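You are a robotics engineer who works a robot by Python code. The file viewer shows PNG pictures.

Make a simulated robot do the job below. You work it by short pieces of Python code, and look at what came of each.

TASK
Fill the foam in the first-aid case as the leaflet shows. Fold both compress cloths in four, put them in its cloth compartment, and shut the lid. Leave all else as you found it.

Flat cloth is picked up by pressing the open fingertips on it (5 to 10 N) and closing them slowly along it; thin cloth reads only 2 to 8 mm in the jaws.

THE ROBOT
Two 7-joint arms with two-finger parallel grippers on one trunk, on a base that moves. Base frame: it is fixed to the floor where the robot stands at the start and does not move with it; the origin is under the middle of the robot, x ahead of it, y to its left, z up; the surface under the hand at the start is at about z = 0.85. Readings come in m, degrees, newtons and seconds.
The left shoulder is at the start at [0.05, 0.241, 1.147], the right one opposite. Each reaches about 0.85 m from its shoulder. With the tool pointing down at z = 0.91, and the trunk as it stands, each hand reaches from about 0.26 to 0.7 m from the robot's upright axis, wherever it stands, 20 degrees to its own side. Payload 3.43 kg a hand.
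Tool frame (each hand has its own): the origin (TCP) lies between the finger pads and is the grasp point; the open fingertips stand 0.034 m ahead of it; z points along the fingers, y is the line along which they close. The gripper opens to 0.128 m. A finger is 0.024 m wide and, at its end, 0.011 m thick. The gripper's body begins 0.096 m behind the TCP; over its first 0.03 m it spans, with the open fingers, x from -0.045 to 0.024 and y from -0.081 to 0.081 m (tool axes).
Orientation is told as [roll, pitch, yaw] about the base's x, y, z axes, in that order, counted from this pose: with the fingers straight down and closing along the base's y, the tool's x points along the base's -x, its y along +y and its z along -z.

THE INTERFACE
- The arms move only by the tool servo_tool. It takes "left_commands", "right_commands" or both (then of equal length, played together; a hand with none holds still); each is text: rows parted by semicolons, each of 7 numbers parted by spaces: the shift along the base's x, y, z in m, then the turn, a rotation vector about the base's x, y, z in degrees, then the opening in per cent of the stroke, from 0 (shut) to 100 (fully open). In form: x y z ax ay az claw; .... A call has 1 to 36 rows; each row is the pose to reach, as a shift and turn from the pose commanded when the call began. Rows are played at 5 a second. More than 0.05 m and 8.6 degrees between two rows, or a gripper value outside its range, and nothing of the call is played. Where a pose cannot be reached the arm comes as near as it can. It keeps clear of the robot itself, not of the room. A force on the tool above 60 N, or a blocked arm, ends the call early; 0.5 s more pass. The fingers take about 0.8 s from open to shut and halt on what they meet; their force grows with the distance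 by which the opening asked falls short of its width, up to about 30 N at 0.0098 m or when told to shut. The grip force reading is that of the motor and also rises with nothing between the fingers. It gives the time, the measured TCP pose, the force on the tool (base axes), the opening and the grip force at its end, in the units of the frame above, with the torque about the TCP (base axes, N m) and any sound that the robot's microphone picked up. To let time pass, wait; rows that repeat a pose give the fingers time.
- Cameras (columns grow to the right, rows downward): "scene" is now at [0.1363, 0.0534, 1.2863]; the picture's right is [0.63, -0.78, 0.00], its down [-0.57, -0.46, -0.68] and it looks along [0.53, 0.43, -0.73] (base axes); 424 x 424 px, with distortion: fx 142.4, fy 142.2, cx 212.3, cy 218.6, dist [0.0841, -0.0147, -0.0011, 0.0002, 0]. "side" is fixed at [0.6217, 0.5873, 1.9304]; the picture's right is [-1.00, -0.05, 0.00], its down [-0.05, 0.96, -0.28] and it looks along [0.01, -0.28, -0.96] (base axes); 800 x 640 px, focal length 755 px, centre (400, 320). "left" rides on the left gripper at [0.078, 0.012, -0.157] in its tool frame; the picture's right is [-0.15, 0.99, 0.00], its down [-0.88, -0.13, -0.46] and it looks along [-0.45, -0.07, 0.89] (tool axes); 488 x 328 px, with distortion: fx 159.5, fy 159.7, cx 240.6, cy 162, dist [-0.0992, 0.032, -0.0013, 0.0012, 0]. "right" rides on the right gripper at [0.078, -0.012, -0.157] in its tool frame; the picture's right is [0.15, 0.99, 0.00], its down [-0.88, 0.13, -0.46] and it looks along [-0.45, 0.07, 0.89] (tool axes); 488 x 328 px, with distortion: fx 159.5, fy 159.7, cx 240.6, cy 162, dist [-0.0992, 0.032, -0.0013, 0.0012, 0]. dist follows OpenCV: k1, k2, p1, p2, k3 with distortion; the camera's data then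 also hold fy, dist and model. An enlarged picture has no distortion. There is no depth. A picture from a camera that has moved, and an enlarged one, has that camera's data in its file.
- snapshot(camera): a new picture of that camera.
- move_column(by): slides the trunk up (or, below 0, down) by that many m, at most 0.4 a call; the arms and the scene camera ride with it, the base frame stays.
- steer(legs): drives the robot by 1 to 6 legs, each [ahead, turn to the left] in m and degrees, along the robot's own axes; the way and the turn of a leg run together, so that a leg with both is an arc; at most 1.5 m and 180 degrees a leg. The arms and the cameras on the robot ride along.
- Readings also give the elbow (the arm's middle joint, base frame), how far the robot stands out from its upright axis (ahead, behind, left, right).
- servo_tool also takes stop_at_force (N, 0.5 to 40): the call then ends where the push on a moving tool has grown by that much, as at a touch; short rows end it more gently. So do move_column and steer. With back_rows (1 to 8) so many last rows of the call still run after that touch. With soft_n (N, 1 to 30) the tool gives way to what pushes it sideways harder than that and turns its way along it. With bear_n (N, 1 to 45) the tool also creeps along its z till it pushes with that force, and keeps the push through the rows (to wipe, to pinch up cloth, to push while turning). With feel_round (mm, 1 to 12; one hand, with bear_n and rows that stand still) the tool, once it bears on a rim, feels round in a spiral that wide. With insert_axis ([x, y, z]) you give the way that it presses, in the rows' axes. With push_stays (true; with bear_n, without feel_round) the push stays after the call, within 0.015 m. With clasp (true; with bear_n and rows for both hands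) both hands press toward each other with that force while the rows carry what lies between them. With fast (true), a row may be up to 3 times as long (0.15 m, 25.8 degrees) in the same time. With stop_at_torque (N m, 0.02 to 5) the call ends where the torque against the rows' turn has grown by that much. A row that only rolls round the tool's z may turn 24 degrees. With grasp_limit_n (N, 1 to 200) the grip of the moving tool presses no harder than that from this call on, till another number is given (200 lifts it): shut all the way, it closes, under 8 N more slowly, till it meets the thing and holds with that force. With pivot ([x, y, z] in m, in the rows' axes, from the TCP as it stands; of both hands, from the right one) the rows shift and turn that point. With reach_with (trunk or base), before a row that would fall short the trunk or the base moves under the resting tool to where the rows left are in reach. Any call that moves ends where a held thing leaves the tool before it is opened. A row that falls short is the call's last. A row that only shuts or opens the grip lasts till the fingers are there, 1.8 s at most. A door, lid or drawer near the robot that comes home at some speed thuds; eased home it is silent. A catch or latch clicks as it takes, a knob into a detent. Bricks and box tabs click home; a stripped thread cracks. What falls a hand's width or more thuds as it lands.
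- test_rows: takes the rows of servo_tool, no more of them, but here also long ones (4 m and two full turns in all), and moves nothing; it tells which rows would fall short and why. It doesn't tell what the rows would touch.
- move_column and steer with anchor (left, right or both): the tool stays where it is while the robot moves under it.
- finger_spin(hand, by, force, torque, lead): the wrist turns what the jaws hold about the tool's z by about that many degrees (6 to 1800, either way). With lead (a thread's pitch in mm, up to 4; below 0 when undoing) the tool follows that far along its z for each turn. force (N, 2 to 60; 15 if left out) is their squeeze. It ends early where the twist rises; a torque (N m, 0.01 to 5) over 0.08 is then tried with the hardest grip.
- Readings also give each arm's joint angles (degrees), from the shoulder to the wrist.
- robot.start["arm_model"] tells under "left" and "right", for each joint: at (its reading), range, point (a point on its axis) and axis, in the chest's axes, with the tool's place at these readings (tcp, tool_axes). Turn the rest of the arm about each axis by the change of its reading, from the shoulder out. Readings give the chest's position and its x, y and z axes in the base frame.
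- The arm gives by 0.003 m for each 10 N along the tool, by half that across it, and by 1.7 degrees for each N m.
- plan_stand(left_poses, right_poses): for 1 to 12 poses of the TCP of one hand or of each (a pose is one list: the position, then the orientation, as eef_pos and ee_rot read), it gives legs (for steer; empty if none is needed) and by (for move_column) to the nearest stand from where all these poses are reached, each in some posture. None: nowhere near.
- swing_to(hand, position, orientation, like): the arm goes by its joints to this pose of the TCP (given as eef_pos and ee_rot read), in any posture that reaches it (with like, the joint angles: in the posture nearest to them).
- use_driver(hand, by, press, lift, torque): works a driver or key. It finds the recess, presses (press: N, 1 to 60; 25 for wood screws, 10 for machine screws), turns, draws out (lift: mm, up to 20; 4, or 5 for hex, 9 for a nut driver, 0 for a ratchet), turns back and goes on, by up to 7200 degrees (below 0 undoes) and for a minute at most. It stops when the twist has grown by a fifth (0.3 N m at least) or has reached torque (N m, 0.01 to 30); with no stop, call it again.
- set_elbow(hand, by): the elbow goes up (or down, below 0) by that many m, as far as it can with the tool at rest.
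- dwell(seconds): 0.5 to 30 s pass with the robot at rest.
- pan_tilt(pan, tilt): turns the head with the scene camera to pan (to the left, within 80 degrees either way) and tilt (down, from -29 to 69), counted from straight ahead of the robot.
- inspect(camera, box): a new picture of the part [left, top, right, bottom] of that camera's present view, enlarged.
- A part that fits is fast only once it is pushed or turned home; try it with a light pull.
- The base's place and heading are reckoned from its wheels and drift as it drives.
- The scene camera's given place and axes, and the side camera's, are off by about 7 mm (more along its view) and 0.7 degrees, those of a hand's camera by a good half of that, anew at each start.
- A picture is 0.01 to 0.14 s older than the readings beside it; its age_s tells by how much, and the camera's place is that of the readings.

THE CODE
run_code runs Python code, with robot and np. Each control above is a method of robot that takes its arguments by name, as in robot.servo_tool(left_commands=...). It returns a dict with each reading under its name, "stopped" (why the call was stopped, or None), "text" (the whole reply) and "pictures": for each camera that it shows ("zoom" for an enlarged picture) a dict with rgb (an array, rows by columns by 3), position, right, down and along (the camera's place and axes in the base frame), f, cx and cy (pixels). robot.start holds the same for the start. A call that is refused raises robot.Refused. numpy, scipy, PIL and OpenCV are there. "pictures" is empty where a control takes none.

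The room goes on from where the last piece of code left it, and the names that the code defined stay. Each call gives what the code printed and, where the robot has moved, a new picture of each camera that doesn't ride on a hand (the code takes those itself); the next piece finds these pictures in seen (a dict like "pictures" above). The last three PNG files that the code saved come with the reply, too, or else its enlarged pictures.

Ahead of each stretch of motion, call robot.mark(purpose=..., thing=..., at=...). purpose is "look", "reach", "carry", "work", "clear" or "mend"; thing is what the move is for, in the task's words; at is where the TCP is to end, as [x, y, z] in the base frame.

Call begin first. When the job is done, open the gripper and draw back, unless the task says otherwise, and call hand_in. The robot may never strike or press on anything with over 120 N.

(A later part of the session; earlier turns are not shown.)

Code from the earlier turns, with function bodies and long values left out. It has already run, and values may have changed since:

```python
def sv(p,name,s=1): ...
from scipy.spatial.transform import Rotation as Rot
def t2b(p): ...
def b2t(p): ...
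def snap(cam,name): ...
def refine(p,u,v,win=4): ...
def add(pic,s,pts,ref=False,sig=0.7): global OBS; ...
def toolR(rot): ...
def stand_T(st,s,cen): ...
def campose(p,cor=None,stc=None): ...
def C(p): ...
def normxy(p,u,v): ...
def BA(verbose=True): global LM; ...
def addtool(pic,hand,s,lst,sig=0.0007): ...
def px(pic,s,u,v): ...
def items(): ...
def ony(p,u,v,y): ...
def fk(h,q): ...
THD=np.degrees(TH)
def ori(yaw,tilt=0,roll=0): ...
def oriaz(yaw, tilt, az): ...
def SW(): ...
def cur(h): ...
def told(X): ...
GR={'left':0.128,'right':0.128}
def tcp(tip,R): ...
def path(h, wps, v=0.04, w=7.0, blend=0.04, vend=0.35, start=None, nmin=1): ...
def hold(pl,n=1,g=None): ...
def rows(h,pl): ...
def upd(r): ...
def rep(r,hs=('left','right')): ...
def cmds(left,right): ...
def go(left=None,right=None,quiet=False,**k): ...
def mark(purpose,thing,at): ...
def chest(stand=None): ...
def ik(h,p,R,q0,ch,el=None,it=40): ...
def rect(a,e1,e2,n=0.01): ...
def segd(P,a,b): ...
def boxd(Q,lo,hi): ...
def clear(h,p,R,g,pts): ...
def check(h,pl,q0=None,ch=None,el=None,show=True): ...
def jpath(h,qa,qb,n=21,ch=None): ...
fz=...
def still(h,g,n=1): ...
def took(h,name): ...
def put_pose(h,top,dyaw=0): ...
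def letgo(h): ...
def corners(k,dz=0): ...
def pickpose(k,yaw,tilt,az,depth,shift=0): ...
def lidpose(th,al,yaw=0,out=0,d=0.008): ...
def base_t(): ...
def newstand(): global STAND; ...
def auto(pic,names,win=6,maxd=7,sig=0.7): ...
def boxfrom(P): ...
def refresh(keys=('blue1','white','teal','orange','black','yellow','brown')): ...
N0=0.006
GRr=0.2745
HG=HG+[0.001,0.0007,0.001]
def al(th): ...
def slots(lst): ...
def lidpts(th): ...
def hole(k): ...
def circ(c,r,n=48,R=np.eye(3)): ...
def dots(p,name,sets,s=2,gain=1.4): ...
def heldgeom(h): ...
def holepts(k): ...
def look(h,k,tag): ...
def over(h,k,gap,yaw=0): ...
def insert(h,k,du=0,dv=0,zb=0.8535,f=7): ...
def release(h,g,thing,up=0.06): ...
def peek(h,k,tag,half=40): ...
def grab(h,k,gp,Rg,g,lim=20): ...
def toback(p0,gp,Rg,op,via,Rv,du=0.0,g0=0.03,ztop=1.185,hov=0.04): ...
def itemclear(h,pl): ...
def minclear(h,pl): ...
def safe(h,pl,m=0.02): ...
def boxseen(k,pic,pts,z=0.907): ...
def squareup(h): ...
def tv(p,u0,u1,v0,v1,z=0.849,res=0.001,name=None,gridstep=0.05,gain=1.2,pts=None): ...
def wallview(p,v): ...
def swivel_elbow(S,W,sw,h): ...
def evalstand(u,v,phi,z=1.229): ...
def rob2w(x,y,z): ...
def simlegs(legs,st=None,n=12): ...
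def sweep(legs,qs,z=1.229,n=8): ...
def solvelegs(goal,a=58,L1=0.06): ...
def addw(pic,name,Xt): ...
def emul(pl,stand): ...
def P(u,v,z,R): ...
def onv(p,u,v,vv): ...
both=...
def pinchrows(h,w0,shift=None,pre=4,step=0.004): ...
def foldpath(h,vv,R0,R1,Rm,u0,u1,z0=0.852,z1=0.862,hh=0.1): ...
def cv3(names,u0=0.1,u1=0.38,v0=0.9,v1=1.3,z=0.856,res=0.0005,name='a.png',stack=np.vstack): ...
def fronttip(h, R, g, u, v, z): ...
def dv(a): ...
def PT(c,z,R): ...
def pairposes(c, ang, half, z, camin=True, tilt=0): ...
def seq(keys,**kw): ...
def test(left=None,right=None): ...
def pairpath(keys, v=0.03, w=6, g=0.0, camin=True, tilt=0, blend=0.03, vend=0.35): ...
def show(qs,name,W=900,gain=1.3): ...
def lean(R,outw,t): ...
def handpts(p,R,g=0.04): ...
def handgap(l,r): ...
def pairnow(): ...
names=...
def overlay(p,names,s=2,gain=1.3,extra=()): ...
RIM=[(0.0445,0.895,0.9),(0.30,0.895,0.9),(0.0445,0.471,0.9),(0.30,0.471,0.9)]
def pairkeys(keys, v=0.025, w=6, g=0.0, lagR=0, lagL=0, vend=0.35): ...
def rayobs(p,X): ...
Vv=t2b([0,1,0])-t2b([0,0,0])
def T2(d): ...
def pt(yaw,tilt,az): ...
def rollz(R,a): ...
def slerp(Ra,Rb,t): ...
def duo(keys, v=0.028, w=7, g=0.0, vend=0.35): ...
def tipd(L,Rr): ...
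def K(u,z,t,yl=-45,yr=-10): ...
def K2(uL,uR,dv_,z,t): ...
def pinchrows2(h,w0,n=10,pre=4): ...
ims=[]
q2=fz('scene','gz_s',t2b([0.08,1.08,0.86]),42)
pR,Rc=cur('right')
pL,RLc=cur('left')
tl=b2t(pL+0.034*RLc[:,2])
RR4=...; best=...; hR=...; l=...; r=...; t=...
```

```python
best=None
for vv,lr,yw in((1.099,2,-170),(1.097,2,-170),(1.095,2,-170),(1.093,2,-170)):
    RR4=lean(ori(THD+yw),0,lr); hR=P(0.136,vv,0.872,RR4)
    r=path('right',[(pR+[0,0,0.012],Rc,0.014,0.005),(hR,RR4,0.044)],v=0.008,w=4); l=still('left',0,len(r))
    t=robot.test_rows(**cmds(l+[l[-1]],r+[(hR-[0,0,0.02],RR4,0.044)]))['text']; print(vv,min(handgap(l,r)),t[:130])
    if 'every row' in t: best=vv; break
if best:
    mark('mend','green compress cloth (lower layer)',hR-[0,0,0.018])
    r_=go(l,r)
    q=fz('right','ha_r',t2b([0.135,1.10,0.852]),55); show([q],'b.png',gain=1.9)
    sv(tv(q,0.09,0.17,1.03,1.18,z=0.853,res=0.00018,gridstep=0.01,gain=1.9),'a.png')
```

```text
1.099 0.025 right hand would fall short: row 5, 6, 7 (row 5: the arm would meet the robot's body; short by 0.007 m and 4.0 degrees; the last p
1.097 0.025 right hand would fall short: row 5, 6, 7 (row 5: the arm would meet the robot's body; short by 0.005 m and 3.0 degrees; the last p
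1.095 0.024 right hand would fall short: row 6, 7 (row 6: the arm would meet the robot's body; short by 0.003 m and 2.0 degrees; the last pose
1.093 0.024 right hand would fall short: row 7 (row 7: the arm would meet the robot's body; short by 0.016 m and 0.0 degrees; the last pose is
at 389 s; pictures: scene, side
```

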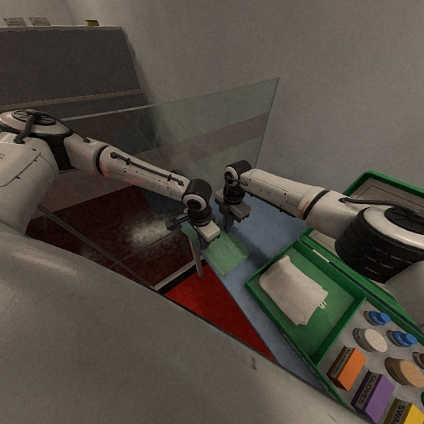

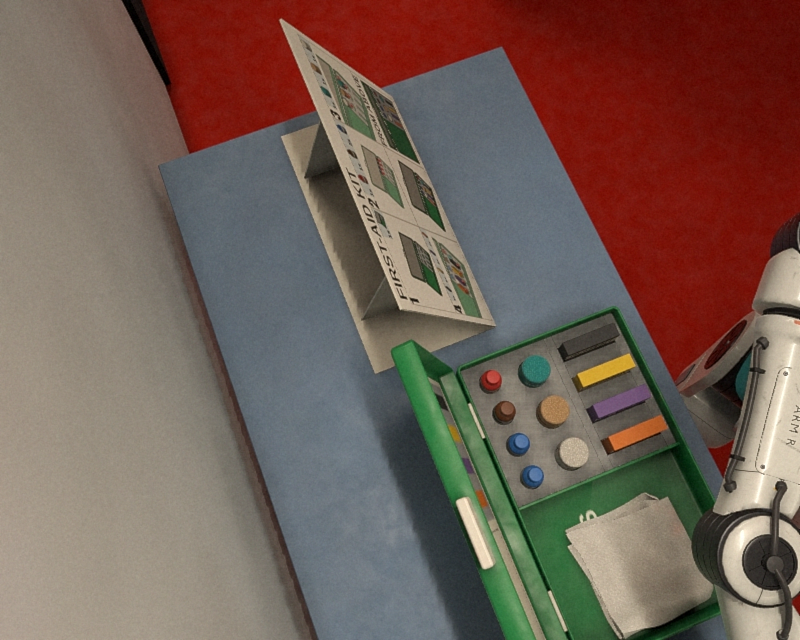

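```python
for vv in(1.099,1.104):
    RR4=lean(ori(THD-170),0,2); hR=P(0.136,vv,0.872,RR4)
    r=path('right',[(pR+[0,0,0.012],Rc,0.014,0.005),(hR,RR4,0.044)],v=0.008,w=4); l=still('left',0,len(r))
    print(robot.test_rows(**cmds(l+[l[-1]],r+[(hR-[0,0,0.02],RR4,0.044)]))['text'][:600])
b=base_t(); print(b)
for dphi in(3,5):
    st=(b[0],b[1],b[2]+dphi,1.232)
    print(dphi,robot.test_rows(**cmds(emul(l[-2:],st),emul([r[-1],(hR-[0,0,0.02],RR4,0.044)],st)))['text'][:300])
for dz in(-0.03,-0.06):
    st=(b[0],b[1],b[2],1.232+dz)
    print(dz,robot.test_rows(**cmds(emul(l[-2:],st),emul([r[-1],(hR-[0,0,0.02],RR4,0.044)],st)))['text'][:300])
```

```text
right hand would fall short: row 5, 6, 7 (row 5: the arm would meet the robot's body; short by 0.007 m and 4.0 degrees; the last pose is in reach with the trunk moved by -0.1 m; with reach_with the robot looks for a place from which the rows are in reach)
right hand would fall short: row 4, 5, 6, 7 (row 4: the arm would meet the robot's body; short by 0.007 m and 3.0 degrees; no clear posture reaches the last pose from here; it does with the base 0.2 m ahead and 0.0 to the left; it does with the tool turned by [12.0, 8.0, -1.0] degrees about the base axes; with reach_with the robot looks for a place from which the rows are in reach)
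(np.float64(-0.2137509675507771), np.float64(0.747173664771731), np.float64(29.151411743510007))
3 every row is in reach
5 every row is in reach
-0.03 right hand would fall short: row 1, 2 (row 1: the arm would meet the robot's body; short by 0.033 m and 5.0 degrees; no clear posture reaches the last pose from here; it does with the base 0.1 m ahead and 0.0 to the left and the trunk moved by -0.3; it does with the tool turned by [12.0, 8.0, -1.0] 
-0.06 right hand would fall short: row 1, 2 (row 1: the arm would meet the robot's body; short by 0.028 m and 3.0 degrees; no clear posture reaches the last pose from here; it does with the base 0.2 m ahead and 0.0 to the left and the trunk moved by -0.15; it does with the tool turned by [12.0, 8.0, -1.0]
at 389 s; pictures: scene, side
```

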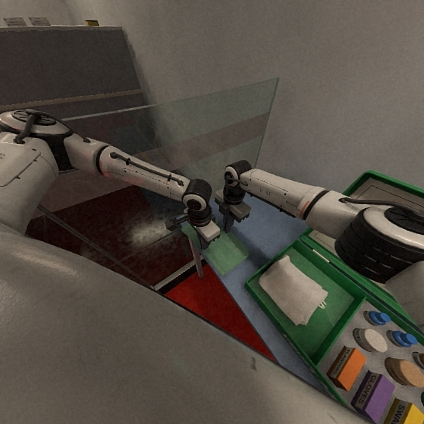

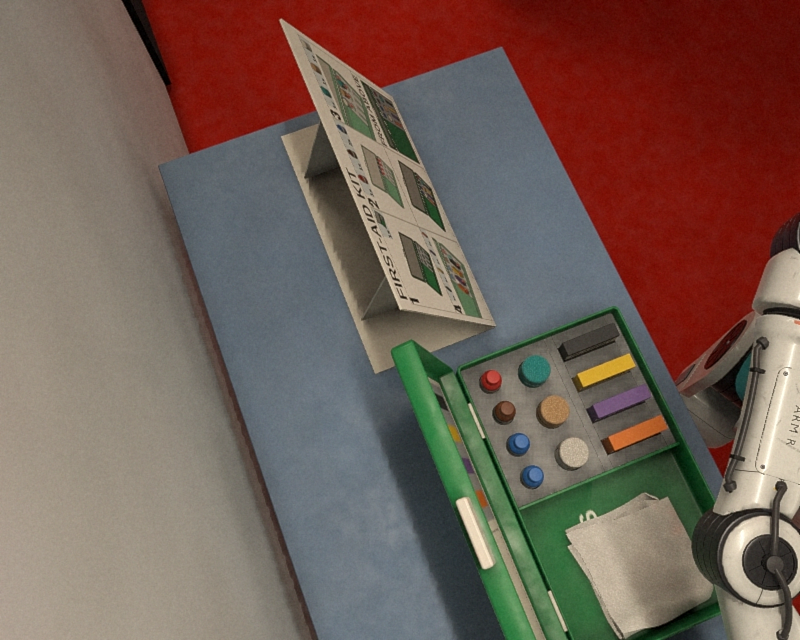

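```python
RR4=lean(ori(THD-170),8,2.5)
mark('mend','green compress cloth (lower layer)',P(0.136,1.10,0.854,RR4))
r=path('right',[(pR+[0,0,0.012],Rc,0.014,0.005),(pR+[0,0,0.024],Rc,0.042)],v=0.009,w=4); l=[(pL+[0,0,0.0015],RLc,0)]*len(r)
r_=go(l,r)
r_=upd(robot.steer(legs=[[0,4.5]],anchor='both')); newstand(); rep(r_); print(base_t())
q=fz('right','ha_r',t2b([0.135,1.10,0.852]),55); show([q],'b.png',gain=1.9)
sv(tv(q,0.09,0.17,1.03,1.18,z=0.853,res=0.00018,gridstep=0.01,gain=1.9),'a.png')
l_=snap('left','ha_l'); cv3(['ha_l','ha_r_w'],u0=-0.03,u1=0.2,v0=0.9,v1=1.28,z=0.853,res=0.0005,name='c.png')
```

```text
t 390.9 stopped: None chest z 1.2323
  left T [0.0222 1.0817 0.8871] rot [0.1, -0.4, 26.4] w 0.0035 gf 29.9 F [0.1, -0.1, -0.3] M [0.02, 0.14, -0.01] q [88.6, 46.3, -110.5, 120.3, 77.5, -71.8, 49.2] el [-0.187  1.276  1.22 ]
  right T [0.1422 1.0876 0.9091] rot [0.1, -3.7, -153.4] w 0.0416 gf 0.1 F [-0.1, 1.1, 2.3] M [-0.03, -0.01, 0.03] q [81.5, -16.0, -95.6, 47.1, -90.1, 82.1, 90.1] el [0.152 0.791 1.187]
  > left joints allow a turn about the tool's z of: [220.0, -120.0]
  > right joints allow a turn about the tool's z of: [80.0, -150.0]
t 392.6 stopped: None chest z 1.2323
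  left T [0.0216 1.0815 0.8896] rot [0.0, -0.3, 26.3] w 0.0035 gf 30.2 F [-0.2, 1.9, 0.6] M [-0.42, 0.16, 0.02] q [88.2, 40.5, -108.9, 116.3, 79.4, -72.6, 46.3] el [-0.197  1.267  1.218]
  right T [0.1425 1.0872 0.9117] rot [-0.1, -3.6, -153.5] w 0.0416 gf 0.1 F [-2.2, 1.7, 0.5] M [-0.16, -0.27, 0.07] q [82.3, -8.1, -95.5, 56.2, -90.3, 81.6, 95.7] el [0.18 0.79 1.19]
(np.float64(-0.2078003801698998), np.float64(0.7484228684470957), np.float64(33.251411743510005))
at 393 s; pictures: scene, side, b.png, a.png, c.png
```

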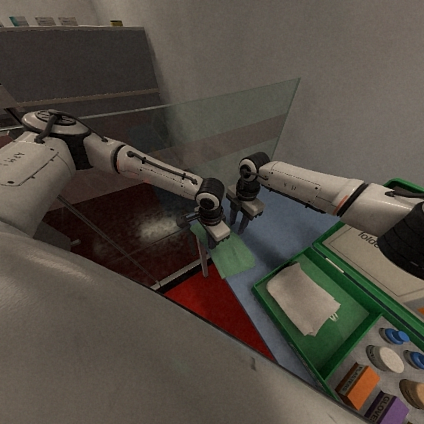

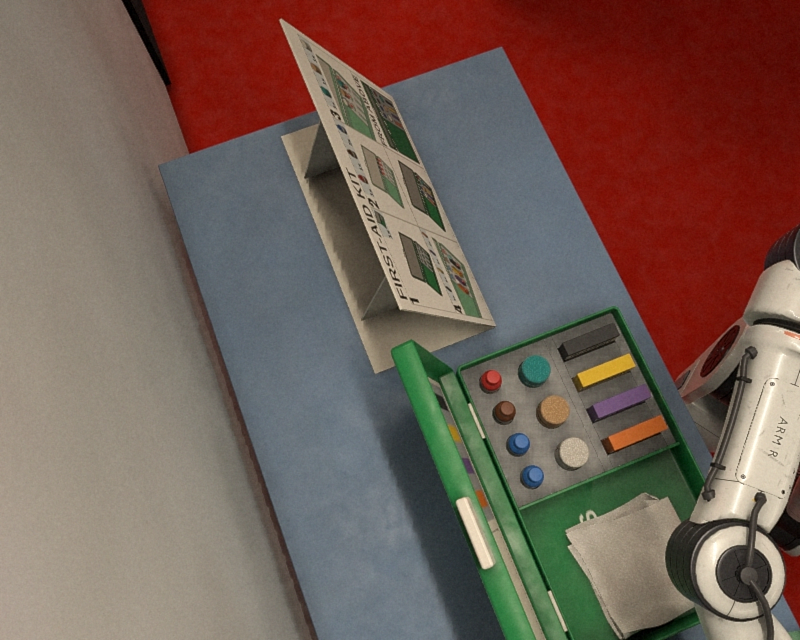

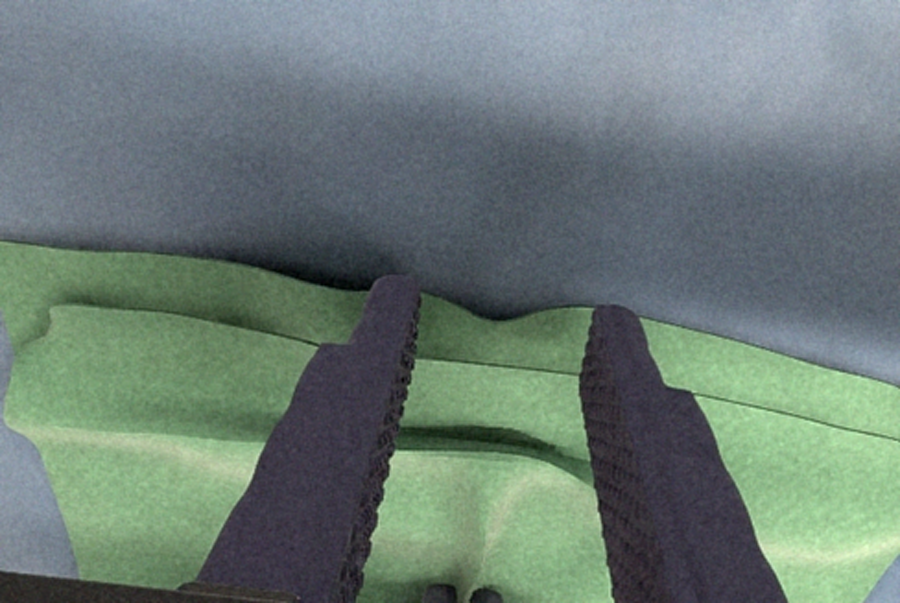

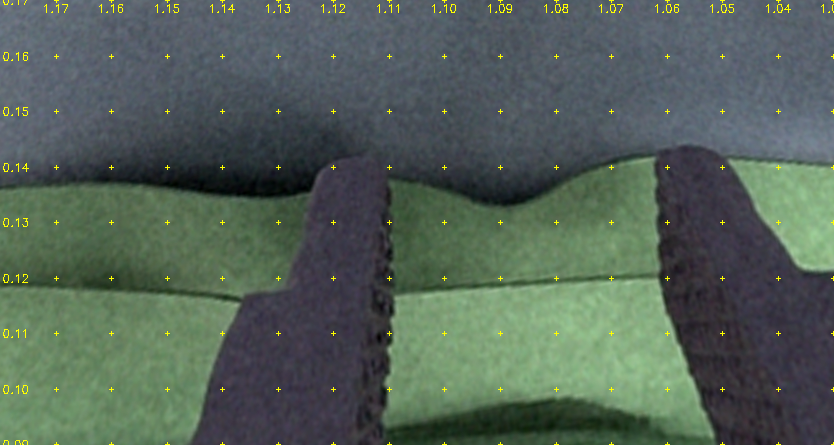

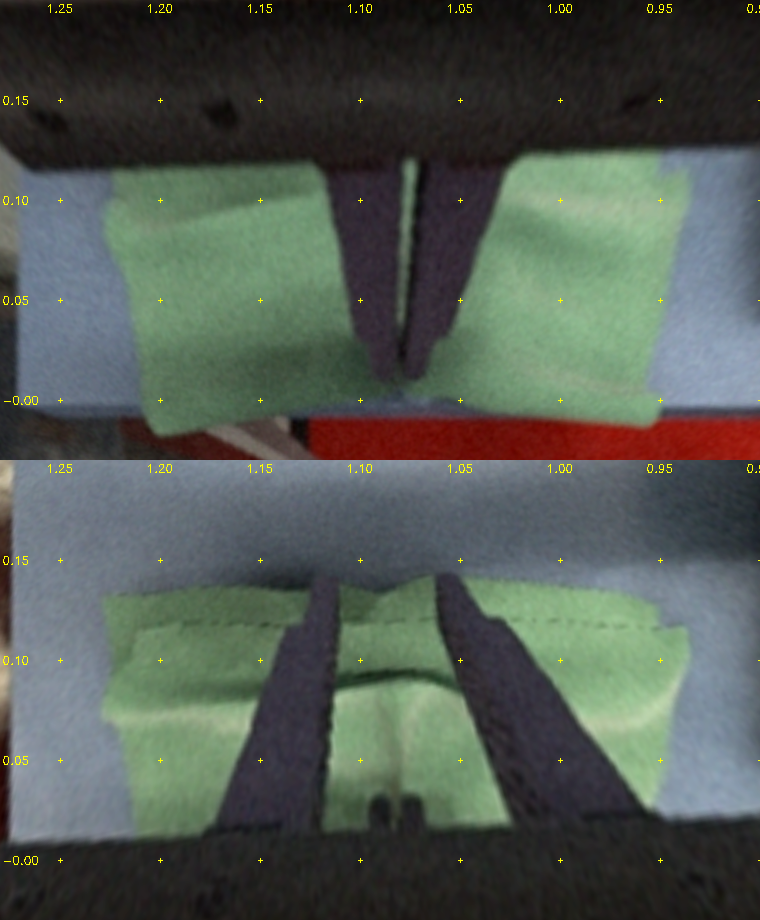

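```python
RR4=lean(ori(THD-176),3,3.5); tR=P(0.1335,1.0875,0.8545,RR4)
r=path('right',[(tR+[0,0,0.008],RR4,0.042,0.004),(tR,RR4,0.042)],v=0.01)
t=robot.test_rows(**cmds(None,r+[(tR-[0,0,0.005],RR4,0.042)]))['text']; print(t[:200],handgap(still('left',0),r))
if 'every row' in t:
    r_=go(None,r)
    p,R=cur('right'); pl=[(p,R,0.042)]*4+[(p+0.0004*i*Vv*(-1),R,0.042*(1-i/8)) for i in range(1,9)]
    r_=go(None,hold(pl,2),bear_n=8)
    q=fz('right','hb_r',t2b([0.13,1.085,0.856]),36); show([q],'b.png',gain=2.1)
    q2=fz('scene','hb_s',t2b([0.08,1.08,0.86]),42); show([q2],'a.png',gain=1.6)
```

```text
every row is in reach [0.032, 0.029, 0.027, 0.026, 0.026]
t 393.8 stopped: None chest z 1.2323
  right T [0.1359 1.0871 0.8911] rot [-0.1, -3.6, -151.7] w 0.0416 gf 0.1 F [0.9, 0.5, 2.1] M [0.12, 0.23, -0.01] q [80.3, -9.0, -96.8, 55.3, -91.3, 79.9, 94.1] el [0.175 0.793 1.179]
  > right joints allow a turn about the tool's z of: [70.0, -150.0]
t 405.1 stopped: None chest z 1.2323
  right T [0.135  1.085  0.8853] rot [-0.4, -3.4, -151.4] w 0.0022 gf 30.2 F [1.0, 0.9, 6.4] M [0.25, 0.32, -0.05] q [79.8, -8.5, -97.2, 56.3, -91.9, 79.1, 94.4] el [0.177 0.791 1.176]
  > right joints allow a turn about the tool's z of: [70.0, -260.0]
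at 405 s; pictures: scene, side, b.png, a.png
```

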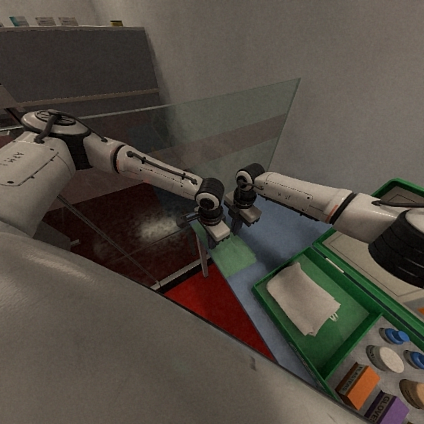

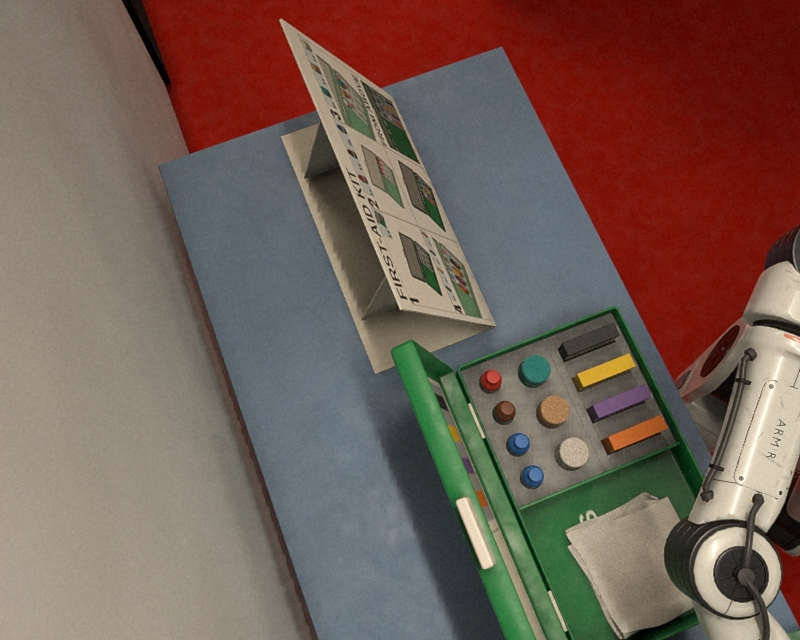

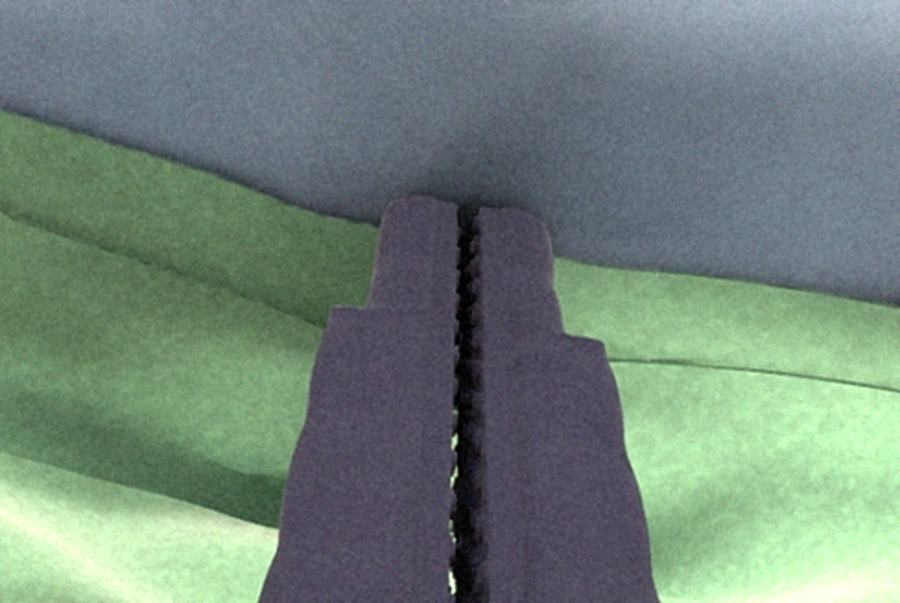

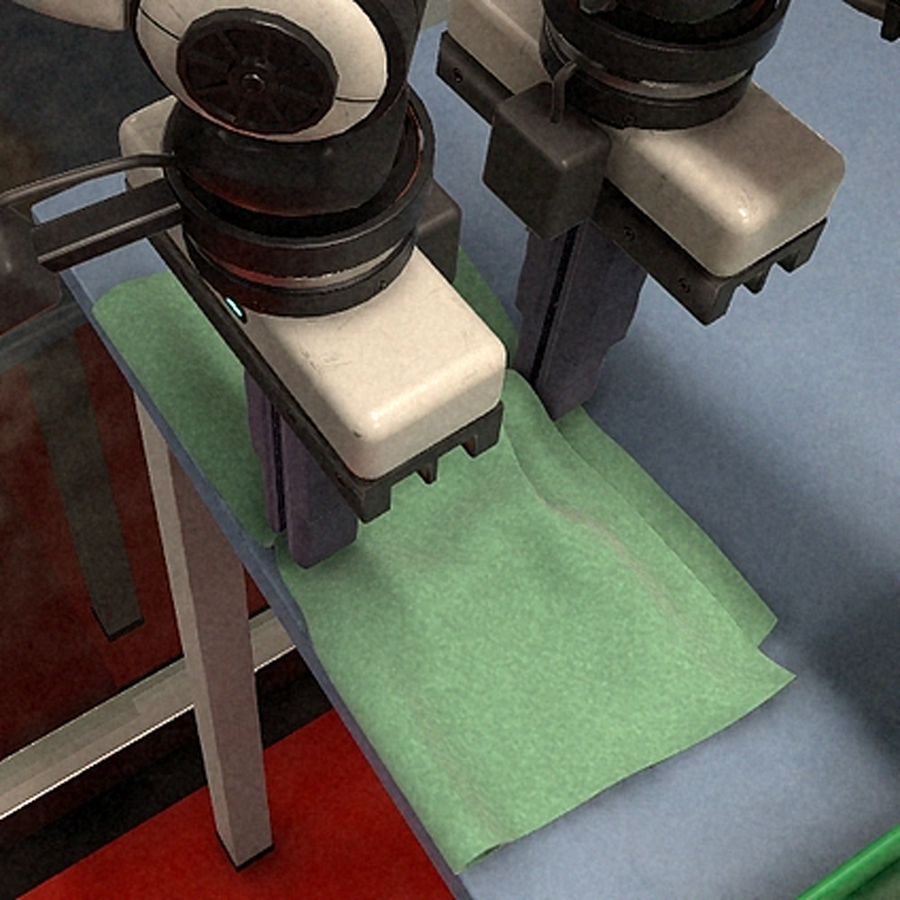

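```python
c,a,hf=pairnow(); print(c,a,hf)
L,Rr=pairpath([((c[0]+0.008,c[1]-0.002),a,hf+0.002,0.90)],v=0.012)
mark('work','green compress cloth (fold)',L[-1][0]+[0,0,0.12])
r_=go(L,Rr)
both('hc',75)
q2=fz('scene','hc_s',t2b([0.08,1.08,0.87]),50); show([q2],'a.png',gain=1.5)
```

```text
[0.0772 1.0833 0.8536] -178.0968823479558 0.05571810089838597
t 406.8 stopped: None chest z 1.2323
  left T [0.0278 1.0792 0.936 ] rot [0.0, -0.2, 26.3] w 0.0035 gf 29.9 F [1.0, 1.5, -1.9] M [-0.32, 0.37, -0.11] q [92.6, 40.7, -104.8, 117.7, 85.4, -77.3, 45.8] el [-0.198  1.268  1.238]
  right T [0.1448 1.0823 0.9303] rot [-0.1, -3.5, -151.4] w 0.0019 gf 29.8 F [-0.1, 1.7, -0.5] M [-0.12, -0.05, -0.06] q [84.2, -6.6, -94.6, 58.8, -89.4, 83.2, 94.7] el [0.187 0.785 1.2  ]
  > left joints allow a turn about the tool's z of: [210.0, -120.0]
  > right joints allow a turn about the tool's z of: [70.0, -260.0]
at 407 s; pictures: scene, side, b.png, a.png
```

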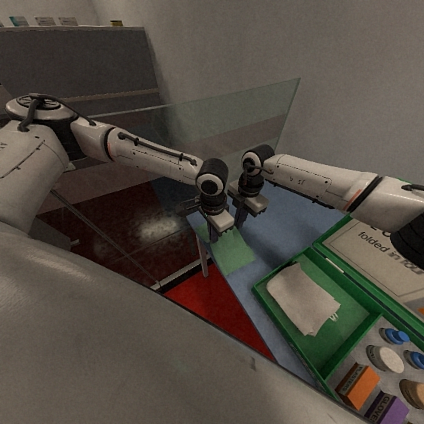

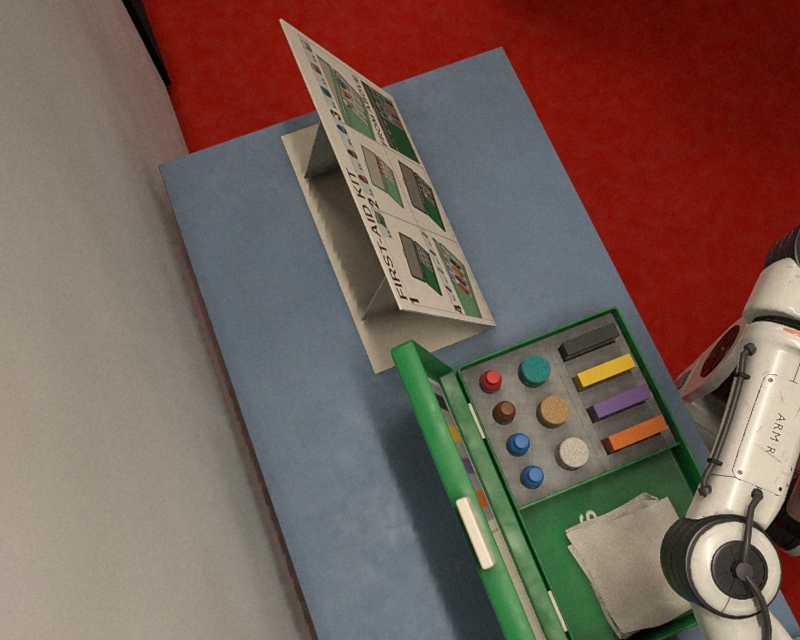

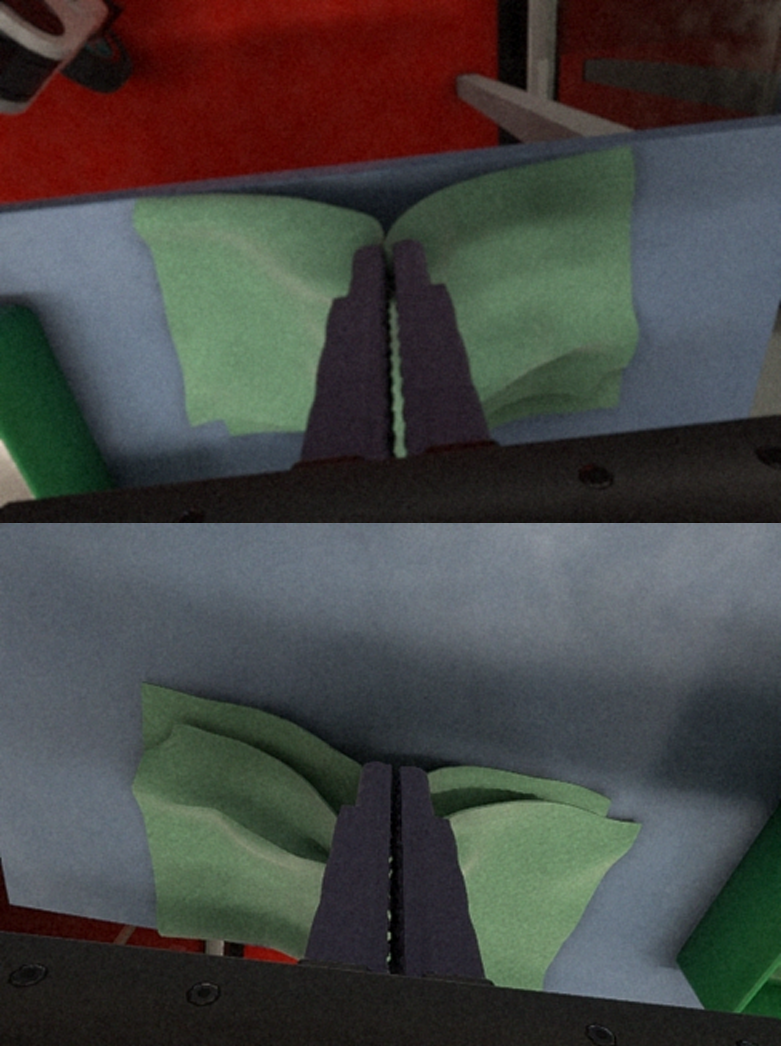

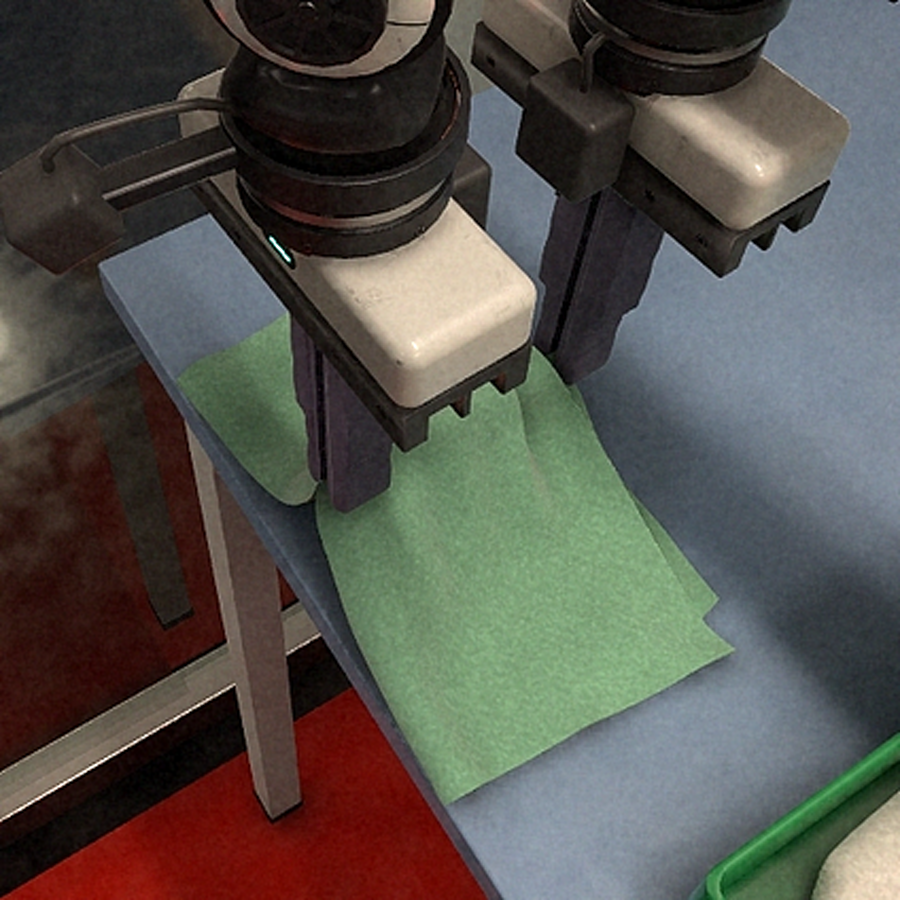

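```python
c,a,hf=pairnow(); a%=360; print(c,a,hf); RLc=cur('left')[1]; RRc=cur('right')[1]; b=base_t()
def pp2(cu,cv_,z,ang,pit):
    e=np.r_[dv(THD+ang),0]; M=Rot.from_rotvec(-e*np.radians(pit)).as_matrix()@Rot.from_euler('z',ang-a,degrees=True).as_matrix()
    A=M@RLc; B=M@RRc; d=dv(ang)*hf
    return (P(cu+d[0],cv_+d[1],z,A),A,0),(P(cu-d[0],cv_-d[1],z,B),B,0)
for ph in(33,22,12,2,-8):
  for pit in(0,12):
    st=(b[0],b[1],ph,1.229); ks=[pp2(0.147,0.93,1.01,180,0),pp2(0.147,0.83,0.995,180,0),pp2(0.147,0.76,0.92,180,pit/2),pp2(0.147,0.725,0.882,180,pit)]
    Ls=[k[0] for k in ks]; Rs=[k[1] for k in ks]; up=pp2(0.09,1.05,1.01,180,0)
    print(ph,pit,robot.test_rows(**cmds([up[0]]+emul(Ls,st),[up[1]]+emul(Rs,st)))['text'][:210].replace('\n',' '))
print(b2t(Rs[-1][0]-0.236*Rs[-1][1][:,2]).round(3))
print(HG,N0,GRr)
```

```text
[0.0853 1.0807 0.8992] 181.52945614540252 0.057423349535174056
33 0 left hand would fall short: row 5 (row 5: the arm would meet the robot's body; short by 0.05 m and 0.0 degrees; no clear posture reaches the last pose from here; it does with the tool turned by [-14.0, -6.0, 0.
33 12 left hand would fall short: row 4, 5 (row 4: the arm would meet the robot's body; short by 0.029 m and 2.0 degrees; no clear posture reaches the last pose from here; it does with the tool turned by [-27.0, -13.
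22 0 every row is in reach
22 12 left hand would fall short: row 5 (row 5: the arm would meet the robot's body; short by 0.034 m and 4.0 degrees; no clear posture reaches the last pose from here; it does with the tool turned by [-12.0, -9.0, 0
12 0 every row is in reach
12 12 every row is in reach
2 0 right hand would fall short: row 2 (row 2: the arm would meet the robot's body; short by 0.013 m and 3.0 degrees; another posture of the arm reaches the last pose; with reach_with the robot looks for a place fr
2 12 right hand would fall short: row 2 (row 2: the arm would meet the robot's body; short by 0.013 m and 3.0 degrees; another posture of the arm reaches the last pose; with reach_with the robot looks for a place fr
-8 0 right hand would fall short: row 2, 3 (row 2: the arm would meet the robot's body; short by 0.087 m and 19.0 degrees; another posture of the arm reaches the last pose; with reach_with the robot looks for a plac
-8 12 right hand would fall short: row 2, 3 (row 2: the arm would meet the robot's body; short by 0.087 m and 19.0 degrees; another posture of the arm reaches the last pose; with reach_with the robot looks for a plac
[0.221 0.669 1.146]
[0.303 0.683 0.912] 0.006 0.2745
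at 407 s; pictures: scene, side
```

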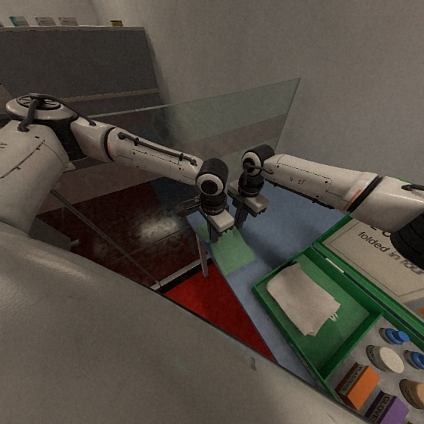

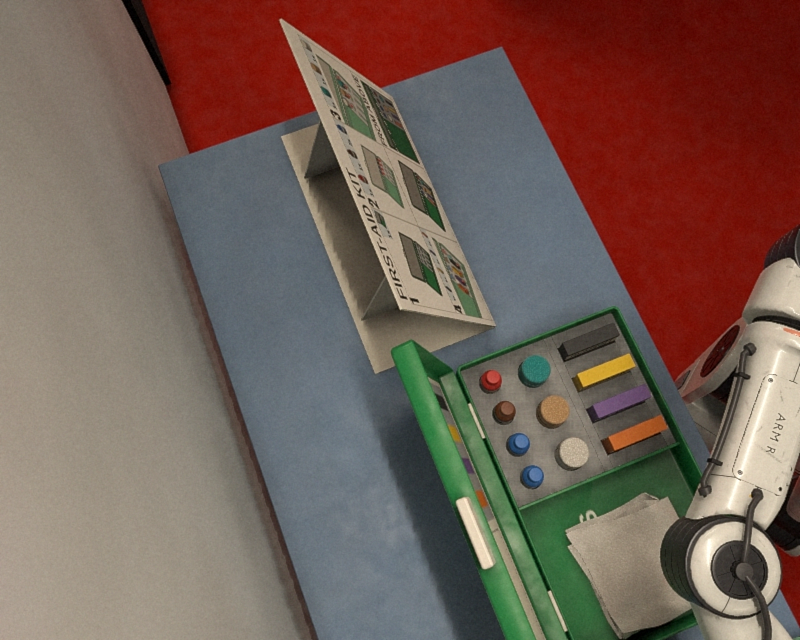

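```python
L,Rr=pairpath([((0.08,1.078),a+2,hf+0.001,0.96,0.04),((0.062,1.065),192,hf+0.001,1.02)],v=0.022,w=6)
qL=check('left',L); qR=check('right',Rr); t=robot.test_rows(**cmds(L,Rr))['text']; print(t[:200])
sweep([[0,-21.5]],{'left':qL,'right':qR})
if 'every row' in t and minclear('left',L)>0.012:
    mark('carry','green compress cloth',t2b([0.147,0.73,0.915]))
    r_=go(L,Rr)
    both('hd',75)
    q2=fz('scene','hd_s',t2b([0.06,1.065,0.96]),55); show([q2],'a.png',gain=1.5)
```

```text
left 8 rows ikerr 0.0000 {'leaflet': (0.619, 'body', 0), 'wall': (0.534, 'wrist', 0), 'lid': (0.279, 'body', 0), 'glass': (0.023, 'upper', 0)} q [106.  42. -95. 124. 102. -88.  61.] elbow [-0.209  1.264  1.297] 
     qmin [  93.   41. -104.  118.   86.  -88.   46.] qmax [106.  42. -95. 124. 102. -78.  61.]
right 8 rows ikerr 0.0000 {'leaflet': (0.332, 'upper', 0), 'wall': (0.357, 'cam', 0), 'lid': (0.125, 'upper', 0), 'glass': (0.193, 'body', 7)} q [ 96.  -7. -87.  63. -82.  95.  89.] elbow [0.187 0.786 1.264] 
     qmin [ 85.  -7. -94.  59. -89.  84.  89.] qmax [ 96.  -6. -87.  63. -82.  95.  95.]
every row is in reach
end [-0.208  0.748 11.751] hip gap 0.054 {('left', 'glass'): (0.046, 'upper'), ('right', 'lid'): (0.04, 'cam')}
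t 408.9 stopped: None chest z 1.2323
  left T [0.0043 1.053  1.0543] rot [0.1, -0.2, 36.8] w 0.0035 gf 30.3 F [-0.7, 0.7, -0.8] M [-0.19, 0.12, 0.01] q [105.5, 41.8, -94.8, 124.4, 102.4, -88.0, 61.0] el [-0.209  1.264  1.296]
  right T [0.1218 1.0773 1.0543] rot [-0.1, -3.4, -140.9] w 0.0019 gf 30.0 F [0.2, 2.4, 0.1] M [-0.21, 0.14, -0.04] q [95.9, -6.6, -87.1, 63.4, -82.4, 94.5, 89.4] el [0.187 0.785 1.264]
  > left joints allow a turn about the tool's z of: [230.0, -110.0]
  > right joints allow a turn about the tool's z of: [80.0, -260.0]
at 410 s; pictures: scene, side, b.png, a.png
```

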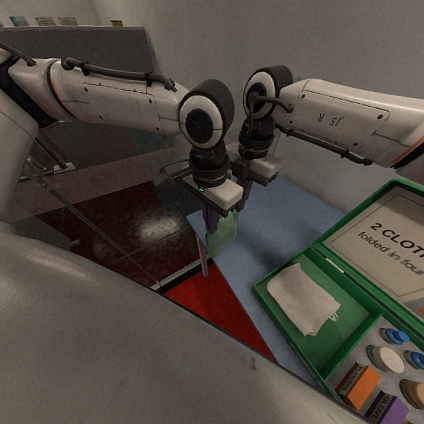

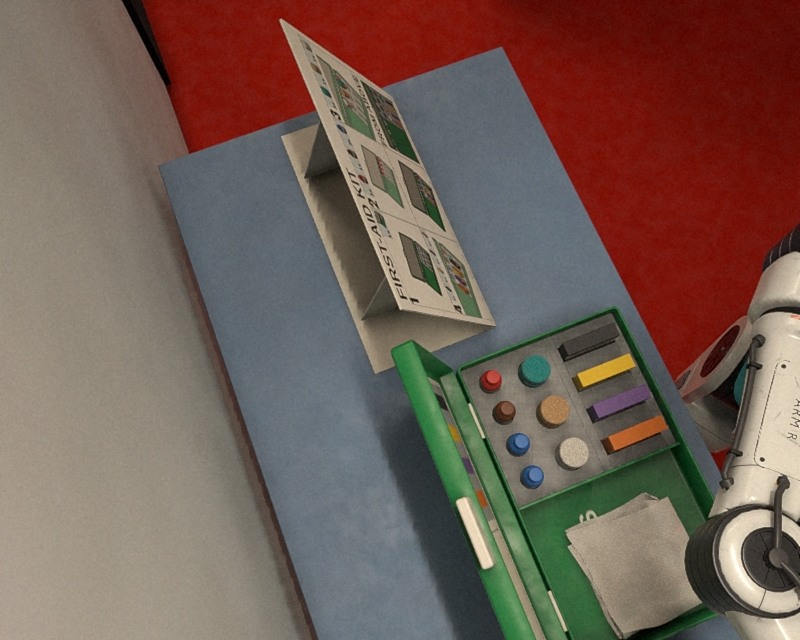

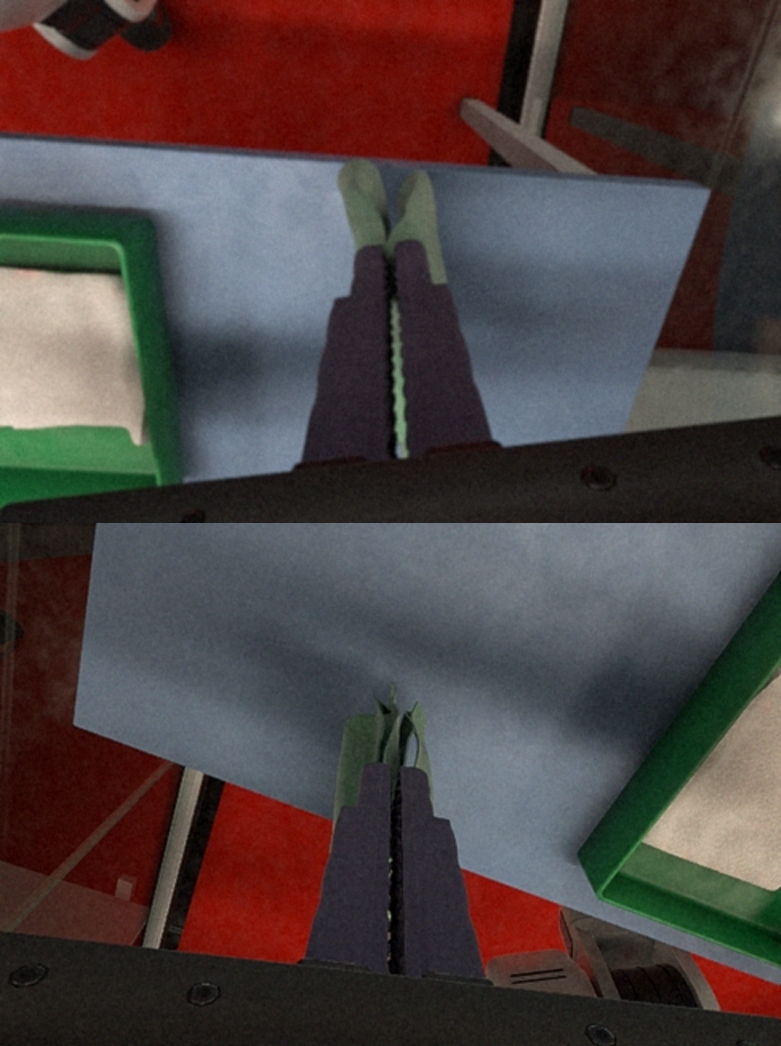

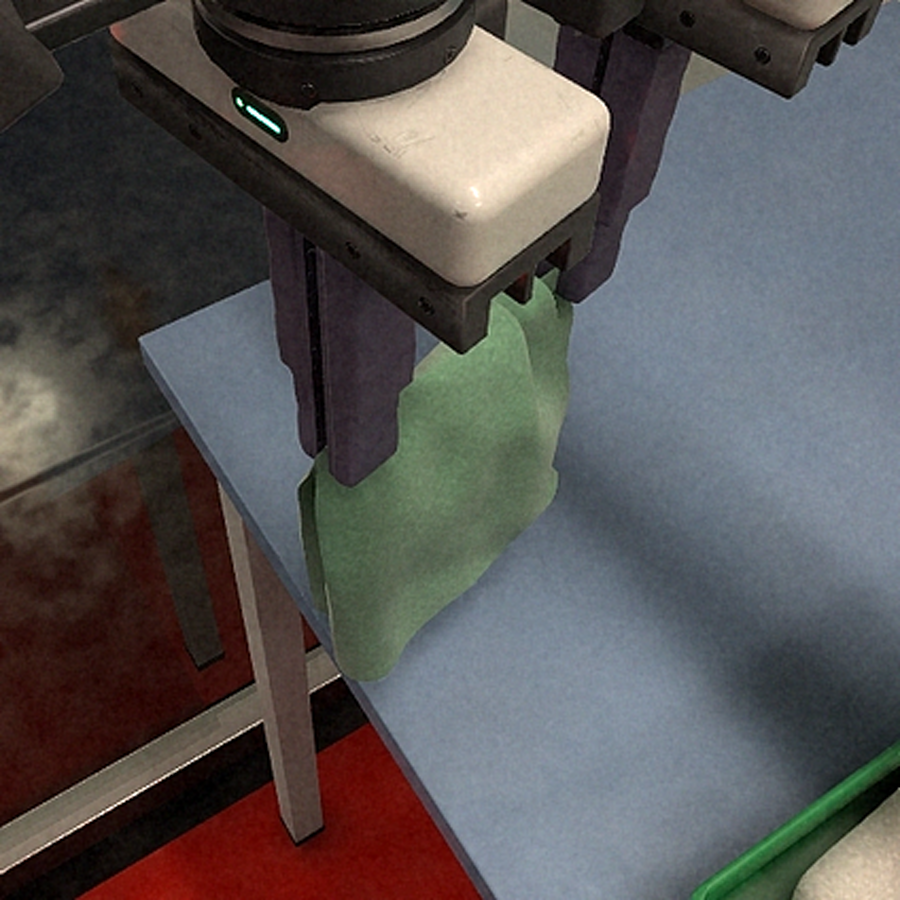

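```python
r_=upd(robot.steer(legs=[[0,-21]])); newstand(); rep(r_); print(base_t(), pairnow())
q=fz('scene','he_s',t2b([0.15,0.75,0.9]),85); sv(overlay(q,names,2.2,extra=RIM),'a.png')
l_=snap('left','he_l'); r2=snap('right','he_r')
cv3(['he_l','he_r'],u0=0.0,u1=0.34,v0=0.66,v1=1.04,z=0.9,res=0.0006,name='c.png')
c,a,hf=pairnow(); a%=360
L,Rr=pairkeys([(0.15,0.90,1.003,179,hf,0,0.02),(0.15,0.835,0.99,180,hf,0,0.03),(0.15,0.765,0.925,180,hf,6,0.03),(0.15,0.724,0.888,180,hf,12,0.02)],v=0.02)
check('left',L); check('right',Rr); test(L,Rr)
```

```text
t 411.6 stopped: None chest z 1.2323
  left T [0.0988 0.9581 1.0543] rot [0.0, -0.2, 16.4] w 0.0035 gf 30.1 F [0.0, 1.7, 0.5] M [-0.47, -0.01, 0.09] q [105.4, 41.9, -94.8, 124.3, 102.4, -88.0, 61.0] el [-0.027  1.232  1.295]
  right T [0.2169 0.9399 1.0537] rot [-0.1, -3.4, -161.5] w 0.0019 gf 30.0 F [1.2, 1.4, 2.7] M [0.03, 0.16, 0.07] q [95.8, -6.8, -87.2, 63.3, -82.4, 94.5, 89.3] el [0.176 0.644 1.264]
(np.float64(-0.2104490924630218), np.float64(0.7438050417734035), np.float64(13.251411743510008)) (array([0.1569, 0.9491, 1.02  ]), np.float64(171.20658997485495), np.float64(0.058705335971152885))
left 16 rows ikerr 0.0000 {'leaflet': (0.244, 'body', 15), 'wall': (0.463, 'wrist', 0), 'lid': (0.183, 'body', 15), 'glass': (0.082, 'upper', 0)} q [  94.  -16. -107.   92.   94.  -84.   95.] elbow [0.093 0.954 1.245] 
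     qmin [  94.  -16. -107.   92.   94.  -87.   64.] qmax [105.  40. -95. 125. 102. -81.  95.]
right 16 rows ikerr 0.0000 {'leaflet': (0.141, 'upper', 11), 'wall': (0.284, 'cam', 0), 'lid': (0.012, 'cam', 15), 'glass': (0.344, 'body', 0)} q [ 79.  44. -92. 112. -96.  73.  77.] elbow [0.162 0.376 1.187] 
     qmin [ 79.  -5. -92.  66. -96.  73.  77.] qmax [ 96.  44. -87. 112. -82.  94.  89.]
every row is in reach
at 413 s; pictures: scene, side, a.png, c.png
```

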